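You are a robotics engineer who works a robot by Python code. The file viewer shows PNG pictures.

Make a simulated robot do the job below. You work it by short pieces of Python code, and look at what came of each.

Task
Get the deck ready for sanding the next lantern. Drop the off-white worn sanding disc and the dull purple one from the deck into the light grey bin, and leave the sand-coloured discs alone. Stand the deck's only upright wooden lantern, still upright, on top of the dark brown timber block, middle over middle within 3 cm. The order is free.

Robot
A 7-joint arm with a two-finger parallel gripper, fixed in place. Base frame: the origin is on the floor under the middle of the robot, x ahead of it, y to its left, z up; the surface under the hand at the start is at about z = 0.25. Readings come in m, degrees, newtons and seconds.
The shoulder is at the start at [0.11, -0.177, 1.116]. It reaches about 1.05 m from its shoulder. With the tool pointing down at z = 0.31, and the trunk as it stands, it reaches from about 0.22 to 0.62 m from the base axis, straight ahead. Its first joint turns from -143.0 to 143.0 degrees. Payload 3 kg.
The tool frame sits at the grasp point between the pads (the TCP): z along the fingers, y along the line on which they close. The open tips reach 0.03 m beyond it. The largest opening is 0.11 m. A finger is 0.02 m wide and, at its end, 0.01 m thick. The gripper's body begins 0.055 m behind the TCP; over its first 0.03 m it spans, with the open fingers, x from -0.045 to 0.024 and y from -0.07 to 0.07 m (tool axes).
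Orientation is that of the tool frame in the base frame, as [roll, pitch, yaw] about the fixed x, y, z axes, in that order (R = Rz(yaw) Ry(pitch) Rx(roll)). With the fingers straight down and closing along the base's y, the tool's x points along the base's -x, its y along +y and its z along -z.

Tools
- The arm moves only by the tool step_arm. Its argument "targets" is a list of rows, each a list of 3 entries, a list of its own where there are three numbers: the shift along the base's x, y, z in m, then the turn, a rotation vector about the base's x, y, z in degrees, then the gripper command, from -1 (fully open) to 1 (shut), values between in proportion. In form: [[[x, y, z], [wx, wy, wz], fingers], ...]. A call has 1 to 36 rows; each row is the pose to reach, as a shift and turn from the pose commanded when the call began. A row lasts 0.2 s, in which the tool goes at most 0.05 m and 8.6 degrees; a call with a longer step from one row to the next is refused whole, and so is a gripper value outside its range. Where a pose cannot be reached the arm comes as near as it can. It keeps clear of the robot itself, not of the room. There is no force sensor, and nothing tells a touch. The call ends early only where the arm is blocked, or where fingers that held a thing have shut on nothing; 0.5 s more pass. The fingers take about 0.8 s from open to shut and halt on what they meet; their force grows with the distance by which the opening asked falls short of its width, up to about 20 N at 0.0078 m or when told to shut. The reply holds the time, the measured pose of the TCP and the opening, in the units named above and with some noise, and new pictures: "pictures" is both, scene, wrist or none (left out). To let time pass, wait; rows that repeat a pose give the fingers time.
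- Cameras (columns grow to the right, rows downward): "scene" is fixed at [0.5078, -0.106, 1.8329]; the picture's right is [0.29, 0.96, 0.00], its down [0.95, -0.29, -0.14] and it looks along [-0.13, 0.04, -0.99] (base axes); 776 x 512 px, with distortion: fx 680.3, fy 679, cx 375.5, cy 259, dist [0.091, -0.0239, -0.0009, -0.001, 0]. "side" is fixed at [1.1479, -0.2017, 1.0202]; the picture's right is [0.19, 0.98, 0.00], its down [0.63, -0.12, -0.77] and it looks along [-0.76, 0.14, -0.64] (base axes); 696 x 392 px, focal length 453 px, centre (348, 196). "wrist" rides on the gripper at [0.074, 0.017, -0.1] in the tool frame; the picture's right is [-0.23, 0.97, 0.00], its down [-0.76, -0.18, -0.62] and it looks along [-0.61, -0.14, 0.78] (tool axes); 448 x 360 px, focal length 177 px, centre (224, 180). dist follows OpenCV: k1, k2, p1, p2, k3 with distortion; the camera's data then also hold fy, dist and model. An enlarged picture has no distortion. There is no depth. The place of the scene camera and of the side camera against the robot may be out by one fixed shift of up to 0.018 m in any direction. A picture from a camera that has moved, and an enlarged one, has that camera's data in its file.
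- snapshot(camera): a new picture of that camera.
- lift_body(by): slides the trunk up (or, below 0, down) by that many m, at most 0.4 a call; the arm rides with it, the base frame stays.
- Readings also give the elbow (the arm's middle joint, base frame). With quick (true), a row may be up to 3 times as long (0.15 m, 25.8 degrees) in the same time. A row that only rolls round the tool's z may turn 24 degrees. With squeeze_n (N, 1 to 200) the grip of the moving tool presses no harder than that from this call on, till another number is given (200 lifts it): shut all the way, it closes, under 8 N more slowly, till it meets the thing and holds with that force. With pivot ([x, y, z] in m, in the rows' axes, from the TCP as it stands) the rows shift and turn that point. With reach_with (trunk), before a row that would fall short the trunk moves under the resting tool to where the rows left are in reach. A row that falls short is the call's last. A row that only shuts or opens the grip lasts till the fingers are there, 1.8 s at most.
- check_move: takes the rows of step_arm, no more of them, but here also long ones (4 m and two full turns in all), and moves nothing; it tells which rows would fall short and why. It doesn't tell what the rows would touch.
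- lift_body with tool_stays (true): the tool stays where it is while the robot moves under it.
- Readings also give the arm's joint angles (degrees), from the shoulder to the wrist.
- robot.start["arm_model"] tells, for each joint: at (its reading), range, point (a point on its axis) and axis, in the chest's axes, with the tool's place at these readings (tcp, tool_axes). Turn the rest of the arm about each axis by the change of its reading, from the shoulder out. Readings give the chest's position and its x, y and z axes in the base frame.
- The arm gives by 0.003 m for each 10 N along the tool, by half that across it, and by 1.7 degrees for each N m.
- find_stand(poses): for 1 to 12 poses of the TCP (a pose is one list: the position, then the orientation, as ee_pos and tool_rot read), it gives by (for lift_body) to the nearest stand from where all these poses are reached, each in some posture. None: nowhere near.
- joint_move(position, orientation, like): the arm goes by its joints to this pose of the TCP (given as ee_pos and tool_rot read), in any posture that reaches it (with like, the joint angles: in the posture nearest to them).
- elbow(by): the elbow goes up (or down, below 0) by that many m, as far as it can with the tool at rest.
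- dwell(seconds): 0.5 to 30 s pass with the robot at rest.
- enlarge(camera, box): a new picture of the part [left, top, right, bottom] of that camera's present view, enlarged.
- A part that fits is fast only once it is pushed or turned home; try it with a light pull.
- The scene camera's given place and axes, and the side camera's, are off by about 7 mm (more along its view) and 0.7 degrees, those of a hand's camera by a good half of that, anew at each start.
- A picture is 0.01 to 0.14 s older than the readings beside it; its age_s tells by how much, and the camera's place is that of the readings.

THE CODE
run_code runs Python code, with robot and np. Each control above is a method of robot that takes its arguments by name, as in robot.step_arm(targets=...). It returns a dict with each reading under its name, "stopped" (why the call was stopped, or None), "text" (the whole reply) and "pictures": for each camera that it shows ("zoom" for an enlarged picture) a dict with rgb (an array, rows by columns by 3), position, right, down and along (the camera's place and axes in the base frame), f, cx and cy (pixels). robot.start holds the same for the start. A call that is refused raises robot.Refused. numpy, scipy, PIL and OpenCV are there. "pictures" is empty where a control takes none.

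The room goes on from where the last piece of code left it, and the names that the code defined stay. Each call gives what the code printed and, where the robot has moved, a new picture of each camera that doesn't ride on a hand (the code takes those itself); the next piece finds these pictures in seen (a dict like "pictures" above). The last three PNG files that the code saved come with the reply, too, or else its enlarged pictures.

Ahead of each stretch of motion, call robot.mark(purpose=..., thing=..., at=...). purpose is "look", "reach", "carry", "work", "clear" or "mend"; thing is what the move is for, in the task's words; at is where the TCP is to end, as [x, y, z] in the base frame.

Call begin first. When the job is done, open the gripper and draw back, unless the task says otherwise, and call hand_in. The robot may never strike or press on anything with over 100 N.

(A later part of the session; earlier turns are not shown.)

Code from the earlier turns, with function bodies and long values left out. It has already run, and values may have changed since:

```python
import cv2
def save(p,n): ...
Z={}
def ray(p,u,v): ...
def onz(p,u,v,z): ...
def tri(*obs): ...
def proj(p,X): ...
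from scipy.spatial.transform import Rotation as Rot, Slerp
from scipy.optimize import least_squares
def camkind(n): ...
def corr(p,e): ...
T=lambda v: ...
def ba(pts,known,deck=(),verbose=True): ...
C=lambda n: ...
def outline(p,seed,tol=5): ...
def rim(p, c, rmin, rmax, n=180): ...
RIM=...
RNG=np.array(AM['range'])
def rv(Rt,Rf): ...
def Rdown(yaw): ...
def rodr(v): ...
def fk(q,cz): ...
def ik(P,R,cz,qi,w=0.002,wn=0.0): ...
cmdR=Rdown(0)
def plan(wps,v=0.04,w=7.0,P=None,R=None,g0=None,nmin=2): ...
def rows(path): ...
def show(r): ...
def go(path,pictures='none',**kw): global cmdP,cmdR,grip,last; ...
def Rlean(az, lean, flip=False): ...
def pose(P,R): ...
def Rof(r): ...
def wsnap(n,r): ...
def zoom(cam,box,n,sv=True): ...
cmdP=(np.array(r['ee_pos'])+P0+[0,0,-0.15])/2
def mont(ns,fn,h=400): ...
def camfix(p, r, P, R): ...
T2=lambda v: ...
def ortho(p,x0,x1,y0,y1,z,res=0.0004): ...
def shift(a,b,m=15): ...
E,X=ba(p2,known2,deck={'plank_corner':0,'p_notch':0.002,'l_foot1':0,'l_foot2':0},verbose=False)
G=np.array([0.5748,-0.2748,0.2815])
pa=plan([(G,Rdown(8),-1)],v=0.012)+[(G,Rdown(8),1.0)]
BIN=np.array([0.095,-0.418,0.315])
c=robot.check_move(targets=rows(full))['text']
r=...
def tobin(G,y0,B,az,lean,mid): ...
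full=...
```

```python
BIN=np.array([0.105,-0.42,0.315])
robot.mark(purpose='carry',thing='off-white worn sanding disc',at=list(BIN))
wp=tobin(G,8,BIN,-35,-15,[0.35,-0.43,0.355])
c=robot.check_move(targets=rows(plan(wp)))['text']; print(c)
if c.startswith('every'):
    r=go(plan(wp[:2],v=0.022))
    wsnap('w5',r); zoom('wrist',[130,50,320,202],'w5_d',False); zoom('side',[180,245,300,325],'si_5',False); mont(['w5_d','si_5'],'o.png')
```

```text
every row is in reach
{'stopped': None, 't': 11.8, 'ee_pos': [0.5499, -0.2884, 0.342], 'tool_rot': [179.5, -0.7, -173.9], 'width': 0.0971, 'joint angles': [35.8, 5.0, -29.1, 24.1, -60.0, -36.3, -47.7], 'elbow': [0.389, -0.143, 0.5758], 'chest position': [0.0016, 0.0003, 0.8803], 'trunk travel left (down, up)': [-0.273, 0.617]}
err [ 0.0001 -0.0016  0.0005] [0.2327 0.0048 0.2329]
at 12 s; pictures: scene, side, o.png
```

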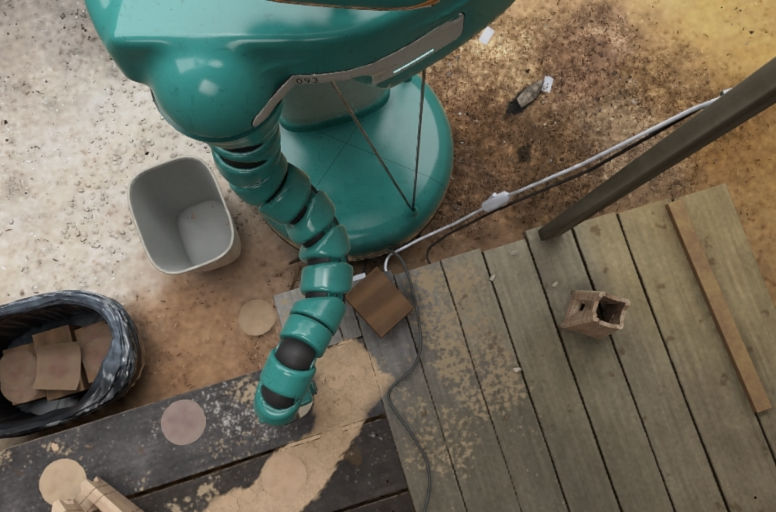

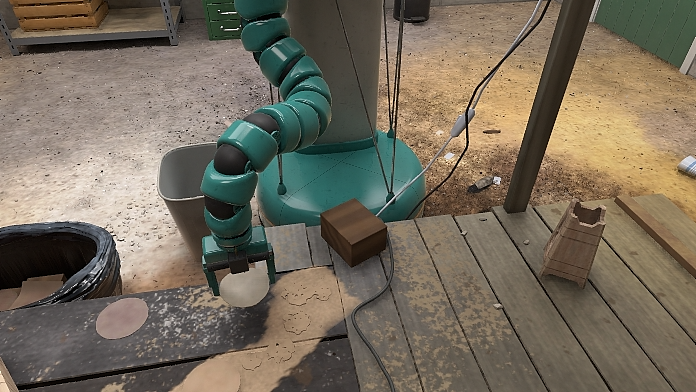

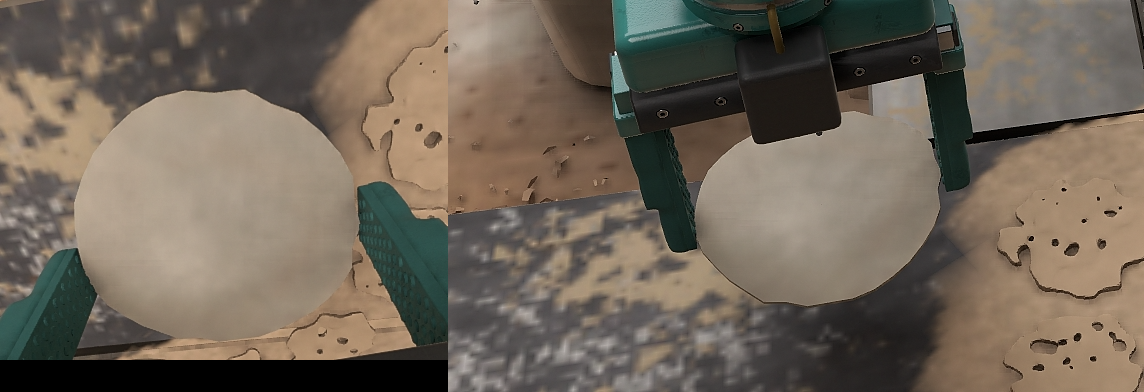

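```python
pa=plan(wp[2:]); c=robot.check_move(targets=rows(pa))['text']; print(c)
if c.startswith('every'):
    r=go(pa); wsnap('w6',r); zoom('side',[130,110,270,230],'si_6',False); mont(['w6','si_6'],'o.png')
```

```text
every row is in reach
{'stopped': None, 't': 15.4, 'ee_pos': [0.1037, -0.4195, 0.3139], 'tool_rot': [-180.0, -15.1, 145.1], 'width': 0.0971, 'joint angles': [79.1, -2.7, -30.0, 34.1, -78.2, -35.3, -88.7], 'elbow': [0.2727, -0.2707, 0.5447], 'chest position': [0.0008, -0.0019, 0.8814], 'trunk travel left (down, up)': [-0.273, 0.617]}
err [-0.0013  0.0005 -0.0011] [0.0573 0.082  0.1   ]
at 15 s; pictures: scene, side, o.png
```

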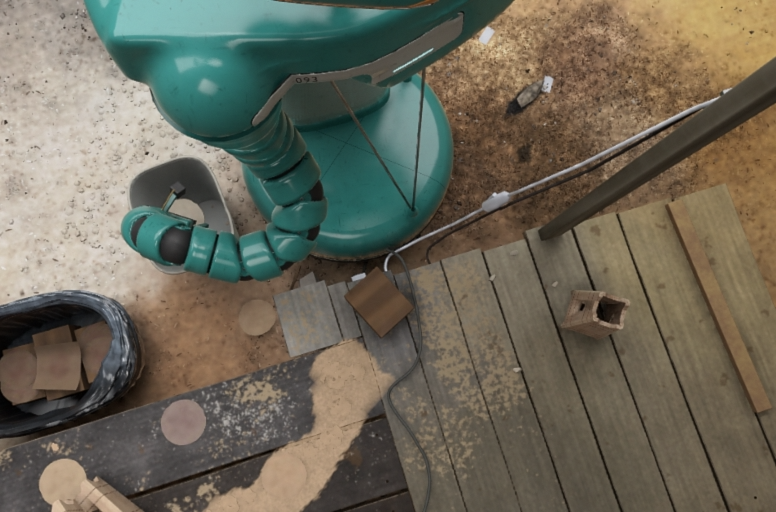

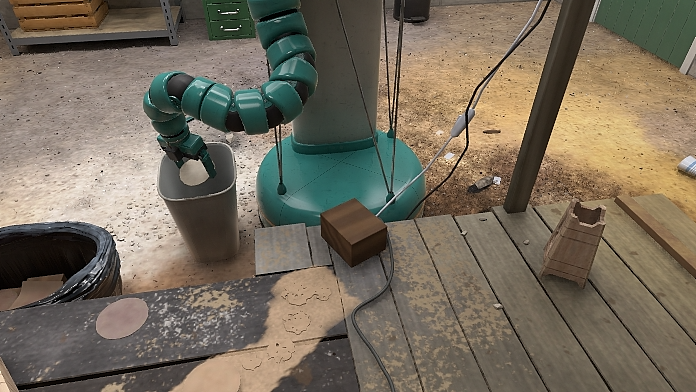

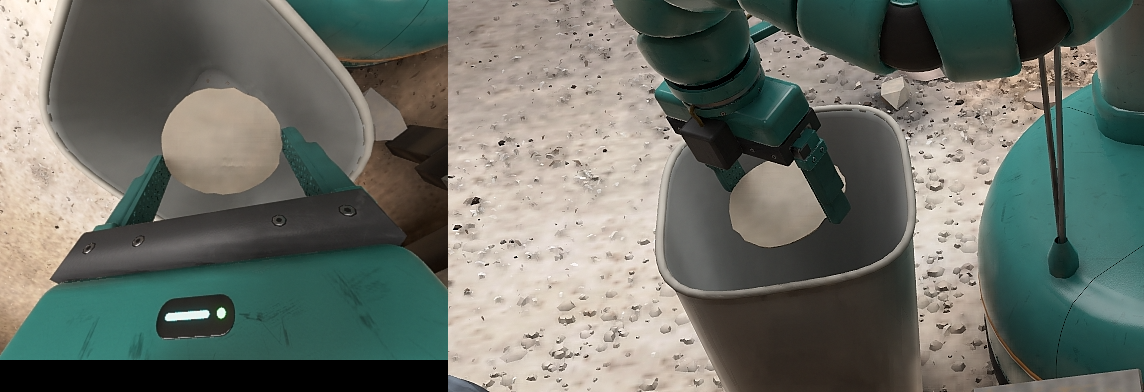

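```python
PU=np.array([0.5331,-0.535,0.298]); YP=-30
sl=Slerp([0,1],Rot.from_matrix([cmdR,Rdown(YP)])); f=lambda t:sl(t).as_matrix()
wp=[(BIN+[0.045,-0.012,0.03],f(0.03),-1),([0.35,-0.49,0.355],f(0.6),-1),(PU+[-0.02,0.005,0.03],f(1),-1),(PU,f(1),-1)]
pa=plan(wp,g0=-1); c=robot.check_move(targets=rows(pa+[(PU-[0,0,0.02],f(1),-1)]))['text']; print(c)
robot.mark(purpose='clear',thing='off-white worn sanding disc',at=list(BIN))
r=go([(cmdP,cmdR,-1.0)]); wsnap('w7',r)
if c.startswith('every') and r['width']>0.108:
    robot.mark(purpose='reach',thing='dull purple sanding disc',at=[0.5331,-0.535,0.28])
    r=go(pa); wsnap('w8',r); zoom('wrist',[130,50,320,202],'w8_d',False); zoom('side',[70,280,175,345],'si_8',False)
    def over(n,r,c,z):
        b=(c[0]-0.08,c[0]+0.08,c[1]-0.08,c[1]+0.08,z); o=ortho(C(n),*b).copy()
        for s in(-1,1):
            q=np.array([np.array(r['ee_pos'])+Rof(r)@[a,s*(r['width']/2+c_),0.03] for a,c_ in[(-.01,0),(.01,0),(.01,.01),(-.01,.01)]])
            cv2.polylines(o,[np.round((q[:,[1,0]]-[b[2],b[0]])/0.0004).astype(np.int32)],True,(255,0,0))
        return o
    mont(['w8_d',over('w8_d',r,PU,0.252),'si_8'],'o.png'); zoom('scene',[100,145,280,285],'sc_bin2',False); mont(['sc_bin2','w7'],'m1.png')
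```

```text
every row is in reach
{'stopped': None, 't': 16.2, 'ee_pos': [0.1037, -0.4199, 0.314], 'tool_rot': [179.9, -15.2, 144.8], 'width': 0.1098, 'joint angles': [79.2, -2.7, -30.0, 34.1, -78.2, -35.3, -88.5], 'elbow': [0.2727, -0.2707, 0.5447], 'chest position': [0.0008, -0.002, 0.8813], 'trunk travel left (down, up)': [-0.273, 0.617]}
err [-0.0013  0.0001 -0.001 ] [ 0.194   0.1081 -0.2261]
{'stopped': None, 't': 20.0, 'ee_pos': [0.5307, -0.5333, 0.2981], 'tool_rot': [179.9, -0.1, 150.0], 'width': 0.1098, 'joint angles': [81.5, 11.6, -27.5, 10.3, -42.2, -30.4, -13.4], 'elbow': [0.3733, -0.3878, 0.5835], 'chest position': [0.0017, -0.0019, 0.8814], 'trunk travel left (down, up)': [-0.273, 0.617]}
err [-0.0024  0.0017  0.0001] [ 0.1366  0.0366 -0.0001]
at 20 s; pictures: scene, side, o.png, m1.png
```

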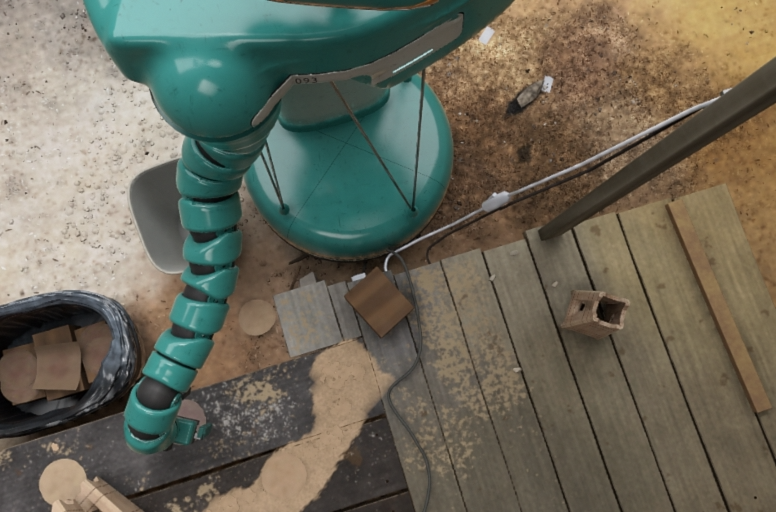

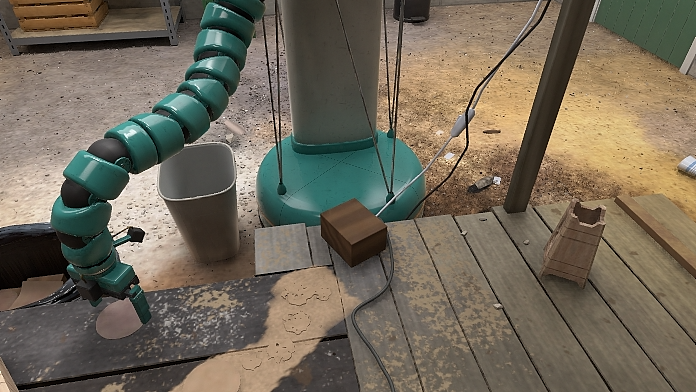

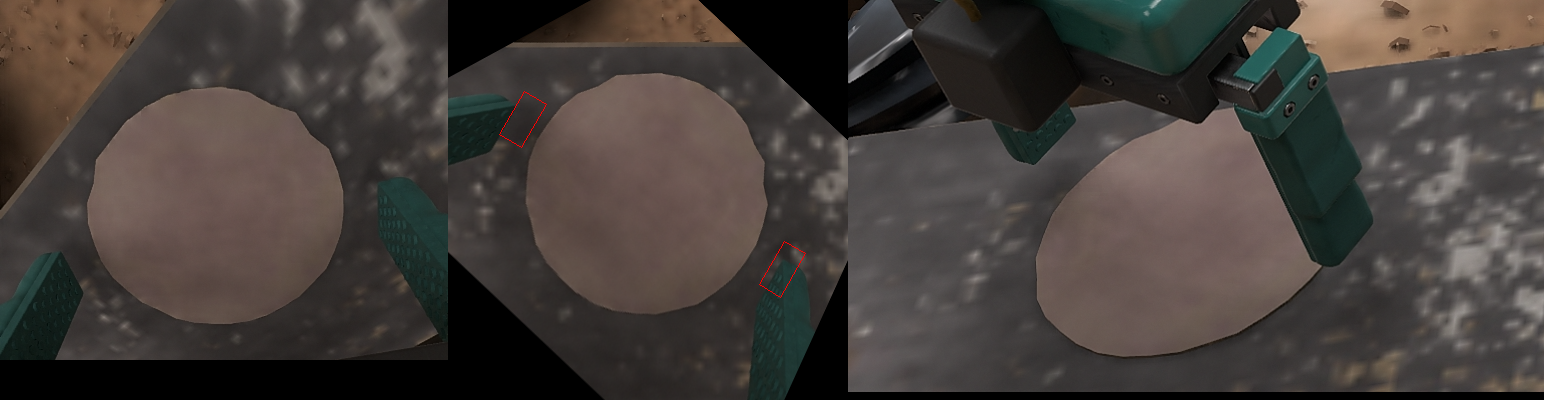

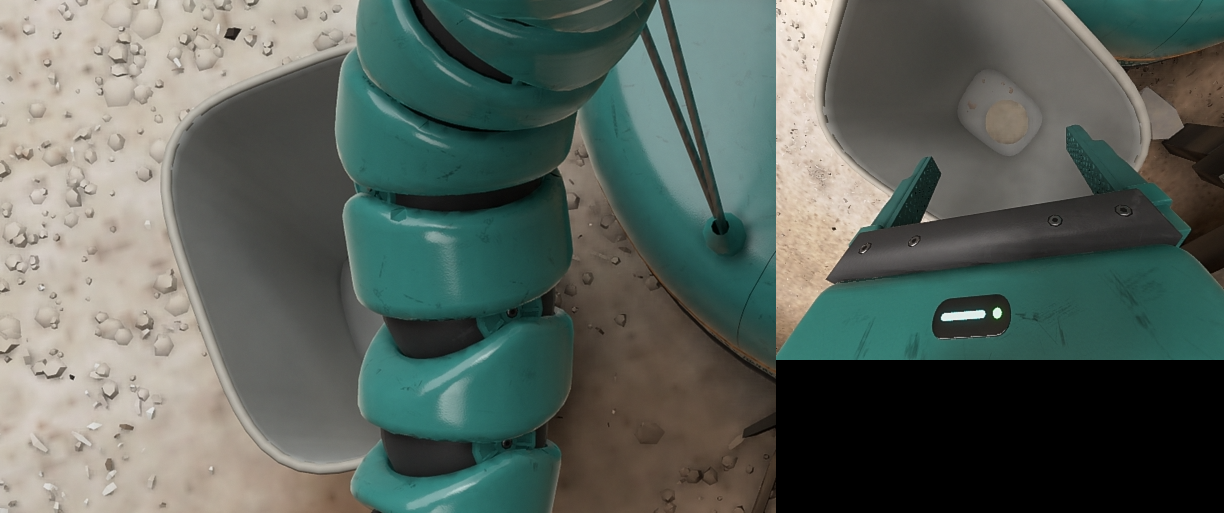

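```python
rp=rim(Z['w8_d'],(216,206),105,140)
hand=np.array([(216,87),(88,207),(343,205),(218,324),(296,111),(330,153),(327,266),(283,309),(140,298),(99,254),(130,118),(164,96)])
for cam,nm in((C('w8_d'),'corr'),(Z['w8_d'],'raw')):
  for z in(0.248,0.25,0.252,0.254):
    P=np.array([onz(cam,u,v,z) for u,v in hand])
    s=least_squares(lambda x:np.linalg.norm(P[:,:2]-x[:2],axis=1)-x[2],[0.533,-0.535,0.049],loss='cauchy',f_scale=0.0007); print(nm,z,s.x,s.x[:2]-np.array(last['ee_pos'])[:2])
P=np.array([onz(C('sc_p'),u+.5,v+.5,0.252) for u,v in RIM['sc_p']]); print(least_squares(lambda x:np.linalg.norm(P[:,:2]-x[:2],axis=1)-x[2],[0.533,-0.535,0.049],loss='cauchy',f_scale=0.0007).x)
for z in(0.246,0.248,0.25,0.252):
    b=(0.478,0.535,-0.485,-0.445,z); print(z,shift(ortho(C('w8_d'),*b),ortho(C('si_d'),*b)))
    b=(0.52,0.56,-0.36,-0.325,z); print('   w2-w3',shift(ortho(C('w2_d'),*b),ortho(C('w3_d'),*b)))
r=last
print(proj(C('si_8'),np.array(r['ee_pos'])+Rof(r)@[-0.01,0.055,0.03]),(1319-848,266),proj(C('si_8'),np.array(r['ee_pos'])+Rof(r)@[-0.01,-0.055,0.03]),(1035-848,164))
```

```text
corr 0.248 [ 0.5316 -0.5369  0.0497] [ 0.0009 -0.0036]
corr 0.25 [ 0.5309 -0.5362  0.0491] [ 0.0002 -0.0029]
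corr 0.252 [ 0.5301 -0.5354  0.0484] [-0.0006 -0.0021]
corr 0.254 [ 0.5294 -0.5347  0.0477] [-0.0013 -0.0014]
raw 0.248 [ 0.5317 -0.5371  0.0505] [ 0.001  -0.0038]
raw 0.25 [ 0.5309 -0.5363  0.0498] [ 0.0002 -0.003 ]
raw 0.252 [ 0.5302 -0.5356  0.0492] [-0.0005 -0.0023]
raw 0.254 [ 0.5294 -0.5349  0.0485] [-0.0013 -0.0016]
[ 0.5337 -0.5359  0.0492]
0.246 (array([-1.6633, -0.6154]), 0.65)
   w2-w3 (array([-0.3545, -4.4405]), 0.3)
0.248 (array([0.4612, 0.3209]), 0.65)
   w2-w3 (array([-0.0961, -3.5217]), 0.3)
0.25 (array([2.6245, 1.2154]), 0.65)
   w2-w3 (array([ 0.1026, -2.4788]), 0.3)
0.252 (array([4.7883, 2.1399]), 0.65)
   w2-w3 (array([ 0.3629, -1.4675]), 0.31)
[462.5278 259.0704] (471, 266) [187.438  164.4736] (187, 164)
at 20 s; pictures: none, as the robot has not moved
```

```python
G=cmdP+[0.0003,-0.0026,-0.0205]
robot.mark(purpose='reach',thing='dull purple sanding disc',at=list(G))
r=go(plan([(G+[0,0,0.005],cmdR,-1),(G,cmdR,-1)],v=0.009))
wsnap('w9',r); zoom('wrist',[130,50,320,202],'w9_d',False); zoom('side',[70,280,175,345],'si_9',False); mont(['w9_d',over('w9_d',r,PU,0.251),'si_9'],'o.png')
```

```text
{'stopped': None, 't': 21.2, 'ee_pos': [0.533, -0.537, 0.2795], 'tool_rot': [-180.0, -0.1, 150.1], 'width': 0.1097, 'joint angles': [83.2, 12.8, -26.8, 7.9, -39.3, -28.7, -9.8], 'elbow': [0.3696, -0.4009, 0.5774], 'chest position': [0.0014, -0.002, 0.8808], 'trunk travel left (down, up)': [-0.273, 0.617]}
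err [-0.0004  0.0006  0.002 ] [0.0499 0.0866 0.1   ]
at 21 s; pictures: scene, side, o.png
```

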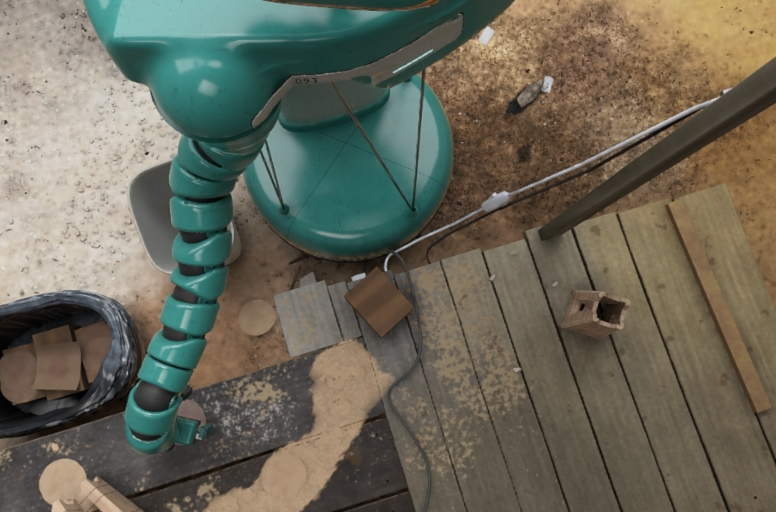

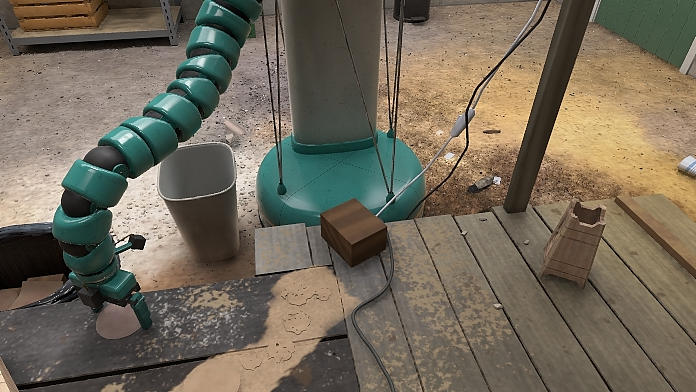

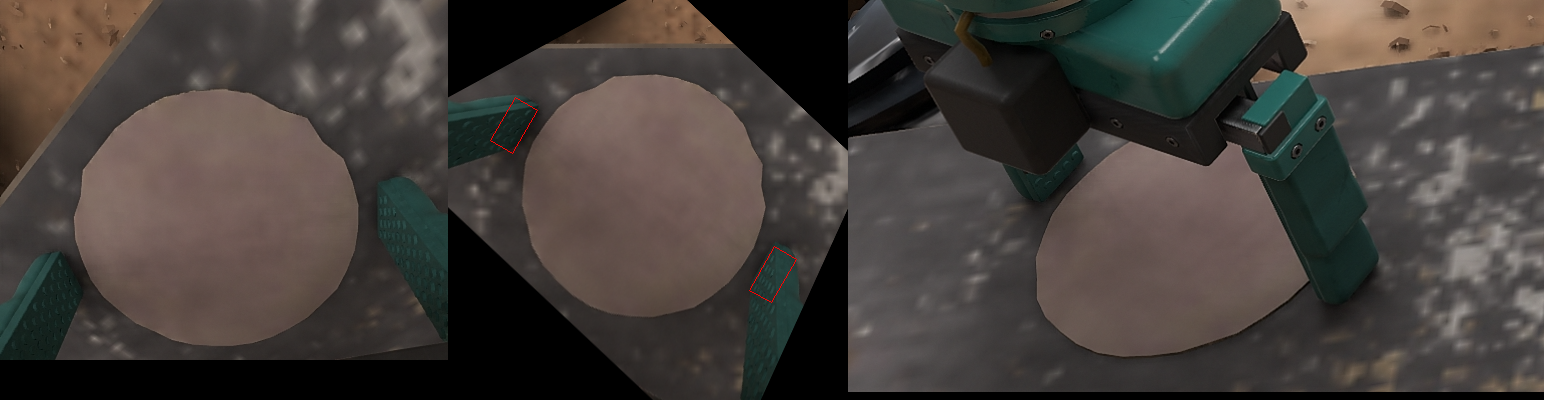

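```python
r=go([(cmdP,cmdR,1.0)],squeeze_n=14)
wsnap('w10',r); zoom('wrist',[130,50,320,202],'w10_d',False); zoom('side',[70,280,175,345],'si_10',False); mont(['w10_d','si_10'],'o.png')
```

```text
{'stopped': None, 't': 22.8, 'ee_pos': [0.5328, -0.5369, 0.2795], 'tool_rot': [-180.0, -0.1, 150.1], 'width': 0.0983, 'joint angles': [83.1, 12.8, -26.8, 7.9, -39.4, -28.7, -9.8], 'elbow': [0.3696, -0.4009, 0.5774], 'chest position': [0.0013, -0.0019, 0.8808], 'trunk travel left (down, up)': [-0.273, 0.617]}
err [-0.0006  0.0007  0.002 ] [0.0499 0.0866 0.1   ]
at 23 s; pictures: scene, side, o.png
```

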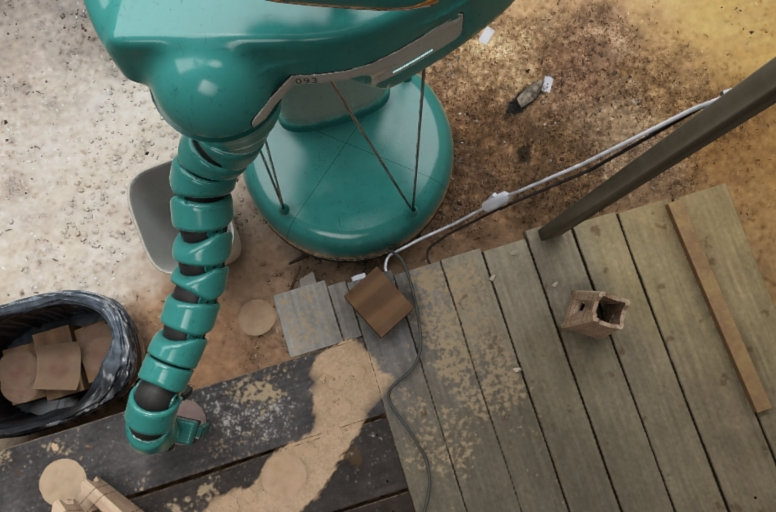

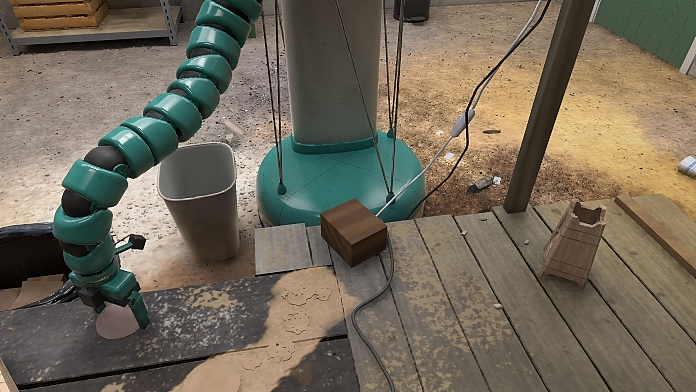

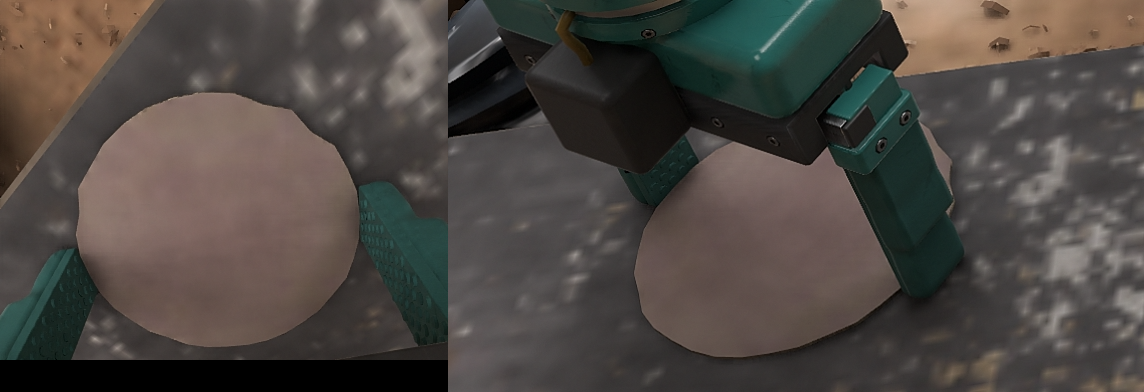

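```python
robot.mark(purpose='carry',thing='dull purple sanding disc',at=list(BIN))
Rb=Rlean(-35,-15); sl=Slerp([0,1],Rot.from_matrix([cmdR,Rb])); f=lambda t:sl(t).as_matrix()
wp=[(G+[0,0,0.022],f(0),1),(G+[-0.012,0.008,0.055],f(0.0),1),([0.35,-0.465,0.355],f(0.5),1),(BIN+[0.05,-0.008,0.03],f(0.95),1),(BIN,Rb,1)]
c=robot.check_move(targets=rows(plan(wp)))['text']; print(c)
if c.startswith('every'):
    r=go(plan(wp[:2],v=0.015))
    wsnap('w11',r); zoom('wrist',[130,50,320,202],'w11_d',False); zoom('side',[60,255,180,335],'si_11',False); mont(['w11_d','si_11'],'o.png')
```

```text
every row is in reach
{'stopped': None, 't': 24.7, 'ee_pos': [0.5219, -0.528, 0.3341], 'tool_rot': [-180.0, -0.2, 150.1], 'width': 0.0983, 'joint angles': [77.9, 9.9, -29.2, 14.5, -48.9, -33.4, -20.8], 'elbow': [0.3851, -0.3582, 0.5884], 'chest position': [0.0014, -0.002, 0.8808], 'trunk travel left (down, up)': [-0.273, 0.617]}
err [0.0005 0.0016 0.0016] [0.0998 0.1733 0.1   ]
at 25 s; pictures: scene, side, o.png
```

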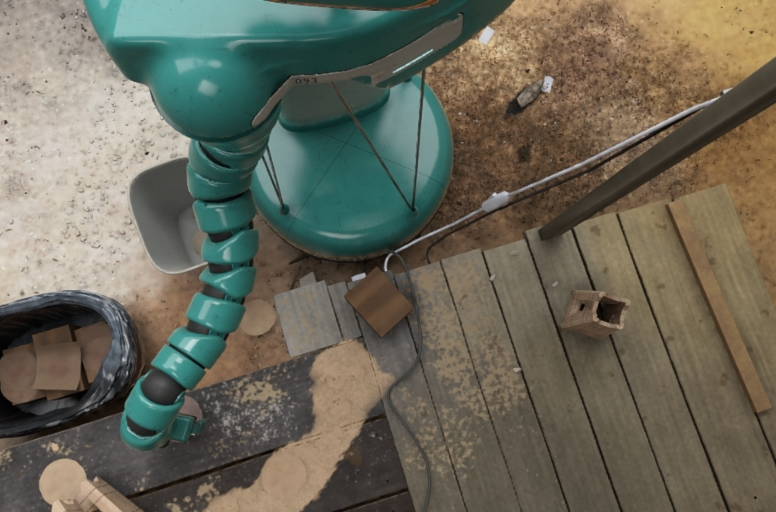

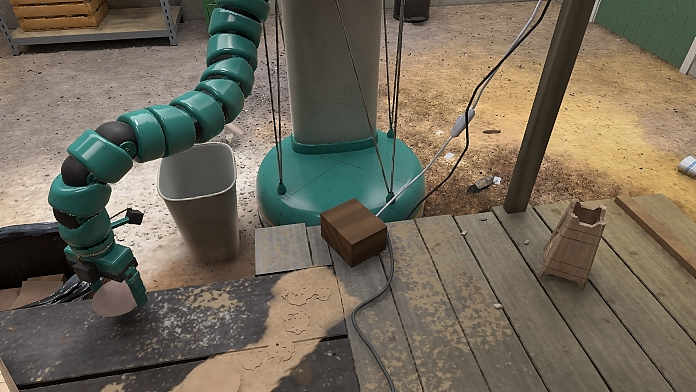

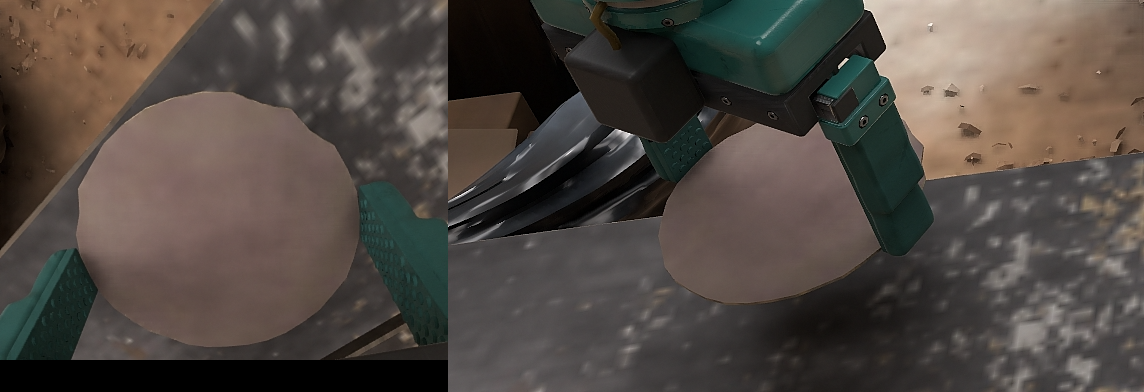

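```python
pa=plan(wp[2:],v=0.036); c=robot.check_move(targets=rows(pa))['text']; print(c)
if c.startswith('every'):
    r=go(pa); wsnap('w12',r)
    if not r['stopped'] and r['width']>0.09 and np.linalg.norm(np.array(r['ee_pos'])-BIN)<0.006:
        robot.mark(purpose='clear',thing='dull purple sanding disc',at=list(BIN))
        r=go([(cmdP,cmdR,-1.0)]); wsnap('w13',r); zoom('wrist',[170,60,290,165],'w13_z',False); mont(['w12','w13','w13_z'],'o.png')
zoom('scene',[360,40,776,330],'sc_cab'); zoom('side',[350,0,620,240],'si_cab')
```

```text
every row is in reach
{'stopped': None, 't': 28.3, 'ee_pos': [0.1045, -0.4179, 0.3172], 'tool_rot': [179.7, -15.0, 145.1], 'width': 0.0983, 'joint angles': [79.1, -2.6, -30.9, 34.2, -79.8, -35.1, -89.7], 'elbow': [0.2763, -0.2773, 0.5479], 'chest position': [0.0001, -0.0021, 0.8813], 'trunk travel left (down, up)': [-0.273, 0.617]}
err [-0.0005  0.0021  0.0022] [ 0.2375 -0.166   0.0224]
{'stopped': None, 't': 29.2, 'ee_pos': [0.1046, -0.4183, 0.3176], 'tool_rot': [179.7, -15.0, 145.1], 'width': 0.11, 'joint angles': [79.1, -2.5, -30.8, 34.2, -79.9, -35.2, -89.6], 'elbow': [0.2763, -0.2773, 0.5479], 'chest position': [0.0001, -0.0022, 0.8813], 'trunk travel left (down, up)': [-0.273, 0.617]}
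err [-0.0004  0.0017  0.0026] [ 0.2375 -0.166   0.0224]
at 30 s; pictures: scene, side, o.png, sc_cab.png, si_cab.png
```

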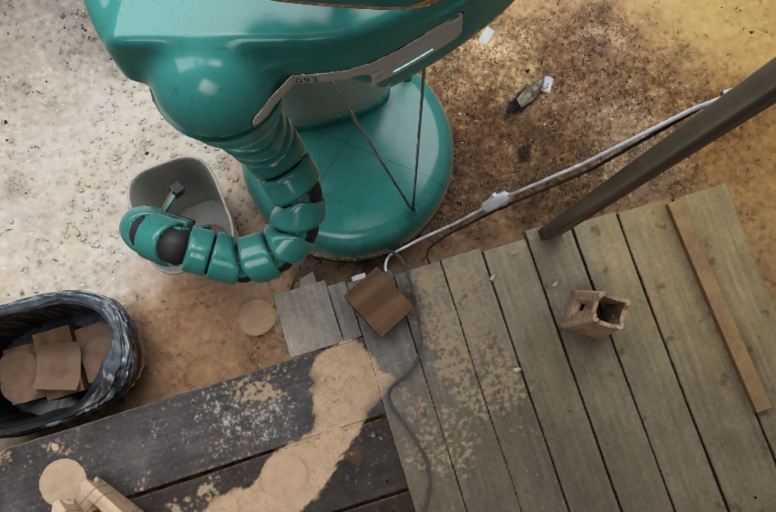

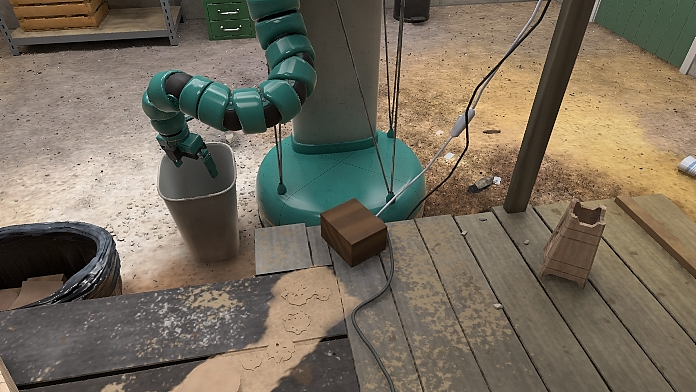

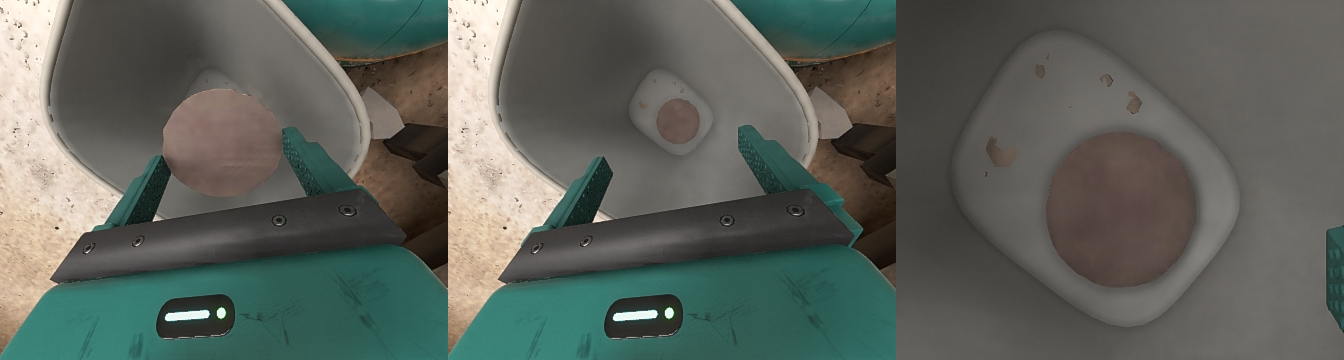

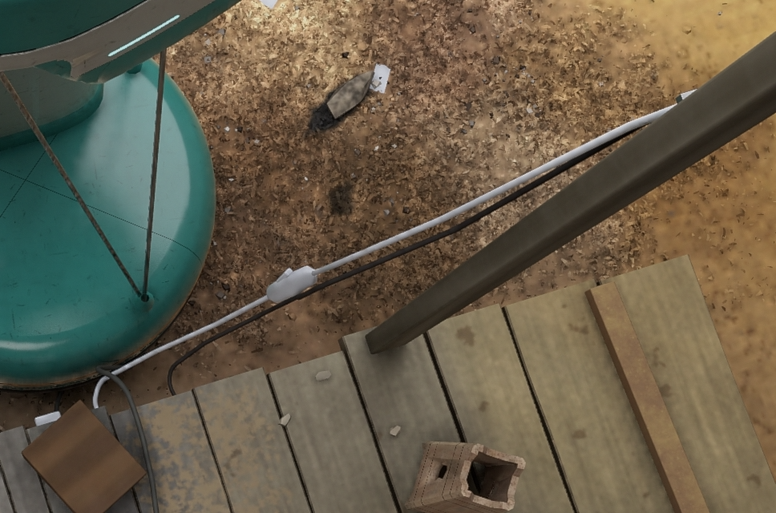

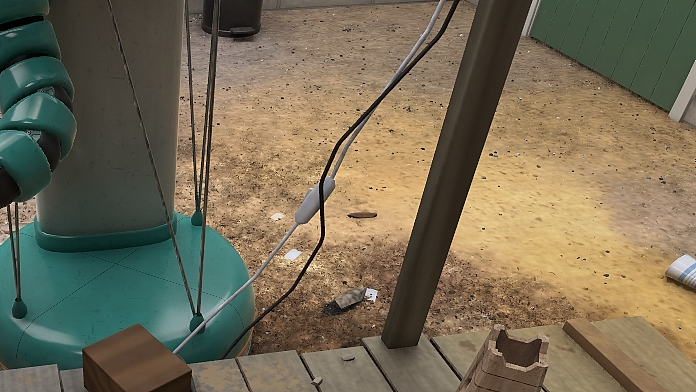

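```python
def curve3(a,b):
    b=np.array(b,float); bb=np.concatenate([np.linspace(b[i],b[i+1],30) for i in range(len(b)-1)]); out=[]
    for u,v in a:
        P=np.array([onz(C('sc_cab'),u,v,z) for z in np.arange(0,1.2,0.004)]); q=proj(C('si_cab'),P)
        d=np.linalg.norm(q[:,None]-bb[None],axis=2).min(1); out.append(np.r_[P[d.argmin()],d.min()])
    return np.array(out)
CW=curve3([(110,374),(150,354),(200,332),(260,302),(330,267),(400,237),(460,211),(520,180),(580,150)],[(174,353),(215,313),(260,271),(298,222),(332,178),(352,135),(396,78),(430,30),(444,0)])
CB=curve3([(172,368),(210,340),(260,315),(320,287),(380,259),(450,231),(520,193),(580,158)],[(224,358),(252,322),(295,283),(322,240),(322,180),(337,145),(380,100),(440,35),(457,0)])
print(CW);print(CB); print('post',onz(C('sc_cab'),385,340,0.25),onz(C('si_cab'),400,340,0.25))
data=[([-10.0,4.8,-32.9,36.6,-89.2,-39.3,-49.3],1.0301,[0.4389,-0.1664,0.5795],[0.2968,-0.0026,0.7838]),
([50.6,5.0,-28.8,21.5,-56.8,-34.2,-35.0],0.8802,[0.5413,-0.3641,0.3156],[0.3913,-0.2052,0.5618]),
([42.4,4.8,-29.2,19.9,-56.6,-32.9,-41.7],0.8803,[0.5753,-0.2725,0.2986],[0.3939,-0.1533,0.5577]),
([79.1,-2.7,-30.0,34.1,-78.2,-35.3,-88.7],0.8814,[0.1037,-0.4195,0.3139],[0.2727,-0.2707,0.5447]),
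([81.5,11.6,-27.5,10.3,-42.2,-30.4,-13.4],0.8814,[0.5307,-0.5333,0.2981],[0.3733,-0.3878,0.5835]),
([83.2,12.8,-26.8,7.9,-39.3,-28.7,-9.8],0.8808,[0.533,-0.537,0.2795],[0.3696,-0.4009,0.5774]),
([77.9,9.9,-29.2,14.5,-48.9,-33.4,-20.8],0.8808,[0.5219,-0.528,0.3341],[0.3851,-0.3582,0.5884])]
for q,cz,P,El in data:
    p,R,J=fk(np.array(q),cz); print(p-P,J[3]-El,R[:,2])
zoom('scene',[320,255,440,345],'sc_b2'); zoom('side',[130,0,340,170],'si_arm')
```

```text
[[ 0.3     0.0282  0.224   7.8134]
 [ 0.2957  0.0823  0.268   0.7028]
 [ 0.2964  0.1426  0.336   0.444 ]
 [ 0.2963  0.2053  0.432   0.8384]
 [ 0.3004  0.2621  0.556   0.7031]
 [ 0.3085  0.3086  0.66    0.7978]
 [ 0.3155  0.3403  0.744   0.5562]
 [ 0.3045  0.4017  0.748  39.1892]
 [ 0.292   0.4691  0.74   81.0777]]
[[ 0.3155  0.1111  0.216   5.3916]
 [ 0.3003  0.1636  0.264   0.643 ]
 [ 0.2966  0.2229  0.328   0.5507]
 [ 0.321   0.2394  0.576   0.3098]
 [ 0.3201  0.2902  0.636   1.4613]
 [ 0.3249  0.3393  0.708   1.4653]
 [ 0.3169  0.3956  0.752  28.272 ]
 [ 0.3001  0.4643  0.744  69.5547]]
post [0.3659 0.3879 0.25  ] [0.3622 0.3919 0.25  ]
[-0.0006  0.0011  0.001 ] [ 0.0011  0.0004 -0.0035] [ 0.0012 -0.0013 -1.    ]
[-0.0486 -0.0514  0.0477] [-0.0395 -0.0583  0.0571] [ 0.0034 -0.0043 -1.    ]
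[-0.0458 -0.0653  0.0496] [-0.0329 -0.073   0.0605] [ 0.0025 -0.002  -1.    ]
[-0.001  -0.0197  0.0037] [-0.0018 -0.0305  0.0101] [-0.2119  0.1458 -0.9664]
[-0.1169 -0.0078  0.0996] [-0.0979 -0.0228  0.11  ] [ 0.0025 -0.0004 -1.    ]
[-0.1281  0.0016  0.1139] [-0.1023 -0.0193  0.1289] [-0.0018 -0.0004 -1.    ]
[-0.1014 -0.0202  0.0781] [-0.0936 -0.032   0.0884] [ 0.0004 -0.004  -1.    ]
at 30 s; pictures: sc_b2.png, si_arm.png
```

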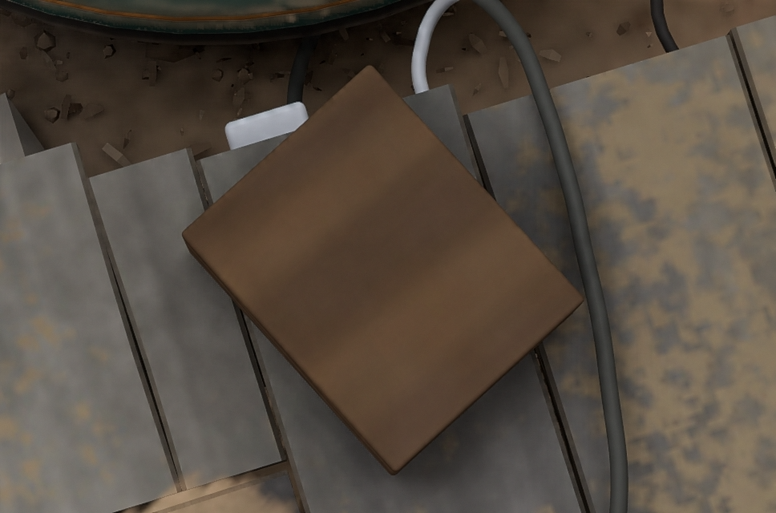

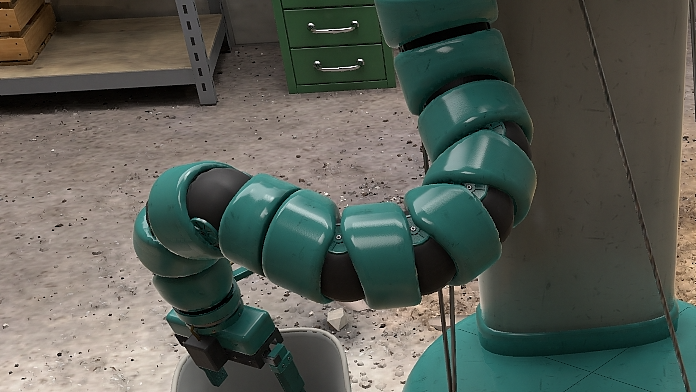

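```python
def mk(a4,a6): return [(0,0.0,[0,0,-1]),(1,0.085,[0,-1,0]),(1,0.065,[0,-1,0]),(1,0.065,[0,-1,0]),(2,0.065,[-1,0,0]),(2,0.065,[-1,0,0])]+[(3,0.065,a4)]*4+[(4,0.065,[0,0,-1]),(5,0.07,a6),(5,0.06,a6),(5,0.06,a6),(6,0.06,[0,0,-1])]
_,Rz0,_=fk(np.zeros(7),1.0); print(Rz0)
def fk2(q,cz):
    R=np.eye(3);p=np.array([0.1105,-0.177,cz+0.0855]);J=[]
    for j,l,a in CH:
        p=p-R[:,2]*l;J.append(p);R=R@rodr(np.array(a,float)*np.radians(q[j]))
    p=p-R[:,2]*0.135; return p,R@np.round(Rz0),np.array(J)
for a6 in([0,-1,0],[0,1,0],[1,0,0],[-1,0,0]):
    CH=mk([0,-1,0],a6); e=[np.linalg.norm(fk2(np.array(q),cz)[0]-P) for q,cz,P,El in data]; print(a6,np.round(e,4))
    if max(e)<0.01: break
print([np.round(np.linalg.norm(fk2(np.array(q),cz)[2][9]-El),4) for q,cz,P,El in data], fk2(np.array(data[0][0]),1.03)[1])
# lantern and block
for k in('l_foot1','l_foot2','l_top_a','l_top_b','l_top_c','blk_near','blk_right','blk_far','blk_left'): print(k,X[k])
BK=np.array([onz(C('sc_b2'),u,v,0.324) for u,v in[(370,64),(584,298),(394,470),(181,233)]]); print(BK,BK.mean(0),np.degrees(np.arctan2(*(np.roll(BK,-1,0)-BK)[:,[1,0]].T)),np.linalg.norm(np.roll(BK,-1,0)-BK,axis=1))
LT=np.array([onz(C('sc_l'),u,v,0.42) for u,v in[(394,117),(561,171),(515,338),(347,283)]]); print(LT,LT.mean(0),np.degrees(np.arctan2(*(np.roll(LT,-1,0)-LT)[:,[1,0]].T)),np.linalg.norm(np.roll(LT,-1,0)-LT,axis=1))
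LB=np.array([onz(C('sc_l'),u,v,0.25) for u,v in[(229,112),(169,329),(382,398)]]); print(LB,(LB[0]+LB[2])/2,np.degrees(np.arctan2(*np.diff(LB,axis=0)[:,[1,0]].T)),np.linalg.norm(np.diff(LB,axis=0),axis=1))
```

```text
[[-1.      0.0002  0.0011]
 [ 0.0002  1.     -0.0009]
 [-0.0011 -0.0009 -1.    ]]
[0, -1, 0] [0.0115 0.0113 0.0102 0.012  0.0102 0.0096 0.0124]
[0, 1, 0] [0.5485 0.5697 0.57   0.5686 0.565  0.5574 0.5717]
[1, 0, 0] [0.3881 0.403  0.4024 0.4034 0.3987 0.3939 0.404 ]
[-1, 0, 0] [0.3877 0.4029 0.4038 0.4009 0.4005 0.3945 0.4048]
[np.float64(0.003), np.float64(0.0025), np.float64(0.0036), np.float64(0.003), np.float64(0.0044), np.float64(0.0016), np.float64(0.0027)] [[ 0.854  -0.332   0.4005]
 [-0.4492 -0.0822  0.8897]
 [-0.2625 -0.9397 -0.2194]]
l_foot1 [0.5828 0.3425 0.2474]
l_foot2 [0.6336 0.4128 0.2489]
l_top_a [0.5308 0.3982 0.4175]
l_top_b [0.5625 0.4446 0.4174]
l_top_c [0.6106 0.4111 0.4203]
blk_near [ 0.4858 -0.0622  0.3234]
blk_right [0.4439 0.0268 0.3228]
blk_far [ 0.3334 -0.0248  0.3229]
blk_left [ 0.3752 -0.1151  0.3225]
[[ 0.3326 -0.0252  0.324 ]
 [ 0.4439  0.0273  0.324 ]
 [ 0.4856 -0.0624  0.324 ]
 [ 0.3743 -0.1145  0.324 ]] [ 0.4091 -0.0437  0.324 ] [  25.2308  -65.0831 -154.9228  115.0305] [0.1231 0.099  0.1229 0.0986]
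[[0.5263 0.3961 0.42  ]
 [0.5625 0.4477 0.42  ]
 [0.6144 0.4113 0.42  ]
 [0.578  0.3597 0.42  ]] [0.5703 0.4037 0.42  ] [  54.8874  -35.1021 -125.2484  144.8353] [0.0631 0.0634 0.0632 0.0633]
[[0.5072 0.3924 0.25  ]
 [0.5832 0.3402 0.25  ]
 [0.6346 0.4135 0.25  ]] [0.5709 0.403  0.25  ] [-34.5123  54.977 ] [0.0922 0.0896]
at 30 s; pictures: none, as the robot has not moved
```

```python
CH=mk([0,-1,0],[0,-1,0])
L0=np.array([c[1] for c in CH])
def setL(L):
    global CH; CH=[(c[0],l,c[2]) for c,l in zip(CH,L)]
def ff(d):
    setL(L0+d); return np.concatenate([np.r_[fk2(np.array(q),cz)[0]-P,fk2(np.array(q),cz)[2][9]-El] for q,cz,P,El in data]+[d*0.3])
s=least_squares(ff,np.zeros(len(L0))); setL(L0+s.x); print(L0+s.x,np.abs(s.fun).max())
def fkj(q,cz):
    R=np.eye(3);p=np.array([0.1105,-0.177,cz+0.0855]);J=[];A=[]
    for j,l,a in CH:
        p=p-R[:,2]*l;J.append(p);A.append(R@a);R=R@rodr(np.array(a,float)*np.radians(q[j]))
    p=p-R[:,2]*0.135; J=np.array(J);A=np.array(A); M=np.zeros((7,6)); np.add.at(M,[c[0] for c in CH],np.c_[np.cross(A,p-J),A])
    return p,R@np.round(Rz0),J,M.T
def track(q,cz,P,R,W=np.ones(7),n=25):
    q=np.array(q,float)
    for i in range(n):
        p,r,J,M=fkj(q,cz); D=R@r.T; e=np.r_[P-p,0.5*np.array([D[2,1]-D[1,2],D[0,2]-D[2,0],D[1,0]-D[0,1]])]; sc=np.r_[1,1,1,.3,.3,.3]; e=e*sc; M=M*sc[:,None]
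        if np.linalg.norm(e)<3e-4: break
        e=e*min(1,0.015/np.linalg.norm(e)); w=W.copy()
        for k in range(3):
            dq=np.degrees(w*(M.T@np.linalg.solve((M*w)@M.T+4e-4*np.eye(6),e))); bad=((q+dq>RNG[:,1]+.5)|(q+dq<RNG[:,0]-.5))&(w>0)
            if not bad.any(): break
            w[bad]=0
        q=np.clip(q+dq,RNG[:,0]-.5,RNG[:,1]+.5)
    p,r,J,M=fkj(q,cz); return q,np.linalg.norm(P-p),J
for W in(np.ones(7),1/np.array([1,3,2,4,1,3,1.]),1/np.array([1,3,2,4,1,3,1.])**2):
    for a,b in((0,1),(2,3),(3,4)):
        cz=0.88; Pb,Rb_,_=fk2(np.array(data[b][0]),cz); Pa,Ra,_=fk2(np.array(data[a][0]),cz); q=data[a][0]
        for p,R,g in plan([(Pb,Rb_,0)],P=Pa,R=Ra): q,e,J=track(q,cz,p,R,W)
        print(q.round(0),data[b][0])
    print()
```

```text
[-0.0004  0.0846  0.0651  0.0656  0.0661  0.0647  0.0642  0.0648  0.065
  0.0659  0.0624  0.0674  0.0605  0.0639  0.0661] 0.0028697926311191946
[ 52.   5. -30.  21. -58. -34. -35.] [50.6, 5.0, -28.8, 21.5, -56.8, -34.2, -35.0]
[ 75.  -3. -22.  35. -66. -39. -83.] [79.1, -2.7, -30.0, 34.1, -78.2, -35.3, -88.7]
[ 91.  13. -31.   6. -45. -29.  -8.] [81.5, 11.6, -27.5, 10.3, -42.2, -30.4, -13.4]

[ 50.   5. -29.  22. -56. -34. -35.] [50.6, 5.0, -28.8, 21.5, -56.8, -34.2, -35.0]
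[ 75.  -3. -22.  35. -66. -39. -83.] [79.1, -2.7, -30.0, 34.1, -78.2, -35.3, -88.7]
[ 87.  12. -30.   8. -44. -30. -11.] [81.5, 11.6, -27.5, 10.3, -42.2, -30.4, -13.4]

[ 47.   5. -26.  22. -52. -35. -34.] [50.6, 5.0, -28.8, 21.5, -56.8, -34.2, -35.0]
[ 77.  -3. -27.  34. -74. -37. -87.] [79.1, -2.7, -30.0, 34.1, -78.2, -35.3, -88.7]
[ 76.  12. -25.  12. -39. -31. -15.] [81.5, 11.6, -27.5, 10.3, -42.2, -30.4, -13.4]
at 30 s; pictures: none, as the robot has not moved
```

```python
WJ=1/np.array([1,3,2,4,1,3,1.])**1.5
def dense(a,n=10): return np.concatenate([np.linspace(a[i],a[i+1],n) for i in range(len(a)-1)])
CAB=np.vstack([dense(np.vstack([CW[:7,:3],[0.33,0.39,0.95]])),dense(np.vstack([CB[:3,:3],[0.305,0.245,0.42],CB[3:6,:3],[0.34,0.39,0.85]]))])
def clear(J): return np.linalg.norm(dense(J,4)[:,None]-CAB[None],axis=2).min()
LC=np.array([0.5705,0.4033,0]); BC=np.array([0.4091,-0.0437,0])
ua=lambda az:np.array([np.cos(np.radians(az)),np.sin(np.radians(az)),0])
def sim(path,q,cz):
    cl=[];es=[]
    for p,R,g in path:
        q,e,J=track(q,cz,p,R,WJ); cl.append(clear(J)); es.append(e)
    return q,round(min(cl),3),round(max(es),3),J
qn=np.array(last['joint angles'])
for dz,lean in[(0,50),(0,60),(0,70),(0,80),(-0.05,50),(-0.05,60),(-0.1,40),(-0.1,50),(-0.15,30),(-0.15,40),(-0.2,20),(-0.2,30),(-0.25,15)]:
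    Rl=Rlean(55,lean); Gl=LC-0.009*ua(55)+[0,0,0.382]; H=Gl-0.03*ua(55)+[0,0,0.085-dz]
    sl=Slerp([0,1],Rot.from_matrix([cmdR,Rl])); f=lambda t:sl(t).as_matrix()
    p1=plan([(BIN+[0.045,-0.012,0.03],f(0.0),-1),([0.38,-0.42,0.39],f(0.25),-1),([0.58,-0.05,0.46-dz*0.6],f(0.65),-1),(H,Rl,-1)],v=0.045)
    q,c1,e1,J=sim(p1,qn,0.881); cz=0.881+dz
    q,c2,e2,J=sim(plan([(Gl,Rl,-1)],P=H+[0,0,dz],R=Rl),q,cz); qg=q.round(0); el=J[9]
    Rp=Rlean(26,lean); Pp=BC-0.009*ua(26)+[0,0,0.456]
    q,c3,e3,J=sim(plan([(Gl+[0,0,0.04],Rl,1),([0.585,0.2,0.49],Rlean(42,lean),1),(Pp+[0.02,0,0.035],Rp,1),(Pp,Rp,1)],P=Gl,R=Rl),q,cz)
    print(dz,lean,len(p1),'clear',c1,c2,c3,'err',e1,e2,e3,qg,el.round(2),q.round(0),J[9].round(2))
```

```text
0 50 28 clear 0.102 0.096 0.096 err 0.009 0.0 0.087 [-13.  12. -24.  10. -28. -13. -13.] [0.32 0.09 0.56] [-17. -13.   2.  37.  10. -18.  -7.] [ 0.05 -0.21  0.47]
0 60 28 clear 0.095 0.095 0.098 err 0.012 0.0 0.059 [-11.  10. -24.  10. -21.  -8. -24.] [0.3  0.07 0.54] [-16. -15.   1.  37.  12. -14. -11.] [ 0.02 -0.21  0.48]
0 70 28 clear 0.101 0.102 0.104 err 0.015 0.0 0.032 [ -9.   9. -23.   9.  10.  -4. -54.] [0.29 0.06 0.52] [-15. -16.   1.  37.  18. -10. -17.] [-0.   -0.21  0.48]
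0 80 28 clear 0.109 0.101 0.103 err 0.018 0.0 0.006 [ -37.   10.   -7.   11.  107.   -3. -121.] [0.29 0.05 0.48] [-14. -16.   1.  36.  32.  -6. -31.] [-0.02 -0.22  0.48]
-0.05 50 28 clear 0.121 0.09 0.089 err 0.012 0.0 0.146 [-14.  11. -26.  13. -30. -16. -16.] [0.3  0.09 0.53] [-12. -12.   4.  37.  17. -17.  -9.] [ 0.07 -0.21  0.42]
-0.05 60 28 clear 0.109 0.092 0.094 err 0.014 0.0 0.093 [-13.   9. -26.  14. -23. -12. -27.] [0.28 0.08 0.51] [-14. -14.   2.  37.  19. -12. -16.] [ 0.02 -0.21  0.43]
-0.1 40 29 clear 0.152 0.088 0.091 err 0.013 0.0 0.114 [-16.  14. -27.  14. -32. -23. -10.] [0.33 0.11 0.53] [-38.  11. -36.  37. -98. -34. -50.] [0.22 0.09 0.62]
-0.1 50 29 clear 0.142 0.086 0.086 err 0.015 0.0 0.145 [-16.  11. -28.  16. -32. -19. -18.] [0.3 0.1 0.5] [-46.   7. -36.  37. -87. -27. -36.] [0.17 0.09 0.57]
-0.15 30 29 clear 0.173 0.1 0.103 err 0.017 0.0 0.08 [-18.  19. -26.  12. -26. -28.  -3.] [0.37 0.13 0.54] [ -38.   17.  -35.   37. -118.  -39.  -61.] [0.24 0.11 0.64]
-0.15 40 29 clear 0.168 0.085 0.089 err 0.017 0.0 0.103 [-17.  15. -29.  15. -34. -25. -11.] [0.33 0.12 0.51] [ -42.   17.  -31.   37. -110.  -39.  -58.] [0.24 0.11 0.63]
-0.2 20 29 clear 0.184 0.121 0.123 err 0.025 0.0 0.234 [-21.  25. -21.   9. -12. -32.   3.] [0.41 0.15 0.56] [ 38.  38. -35.   4.  36. -39.  16.] [ 0.51 -0.14  0.72]
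-0.2 30 29 clear 0.179 0.101 0.105 err 0.02 0.0 0.071 [-18.  20. -26.  13. -25. -31.  -3.] [0.37 0.13 0.52] [ -39.   21.  -36.   37. -129.  -39.  -66.] [0.24 0.11 0.65]
-0.25 15 30 clear 0.193 0.133 0.135 err 0.047 0.0 0.229 [-24.  31. -19.   5.  -0. -32.   6.] [0.42 0.15 0.59] [ 44.  38. -36.   6.  41. -39.  17.] [ 0.5  -0.17  0.68]
at 30 s; pictures: none, as the robot has not moved
```

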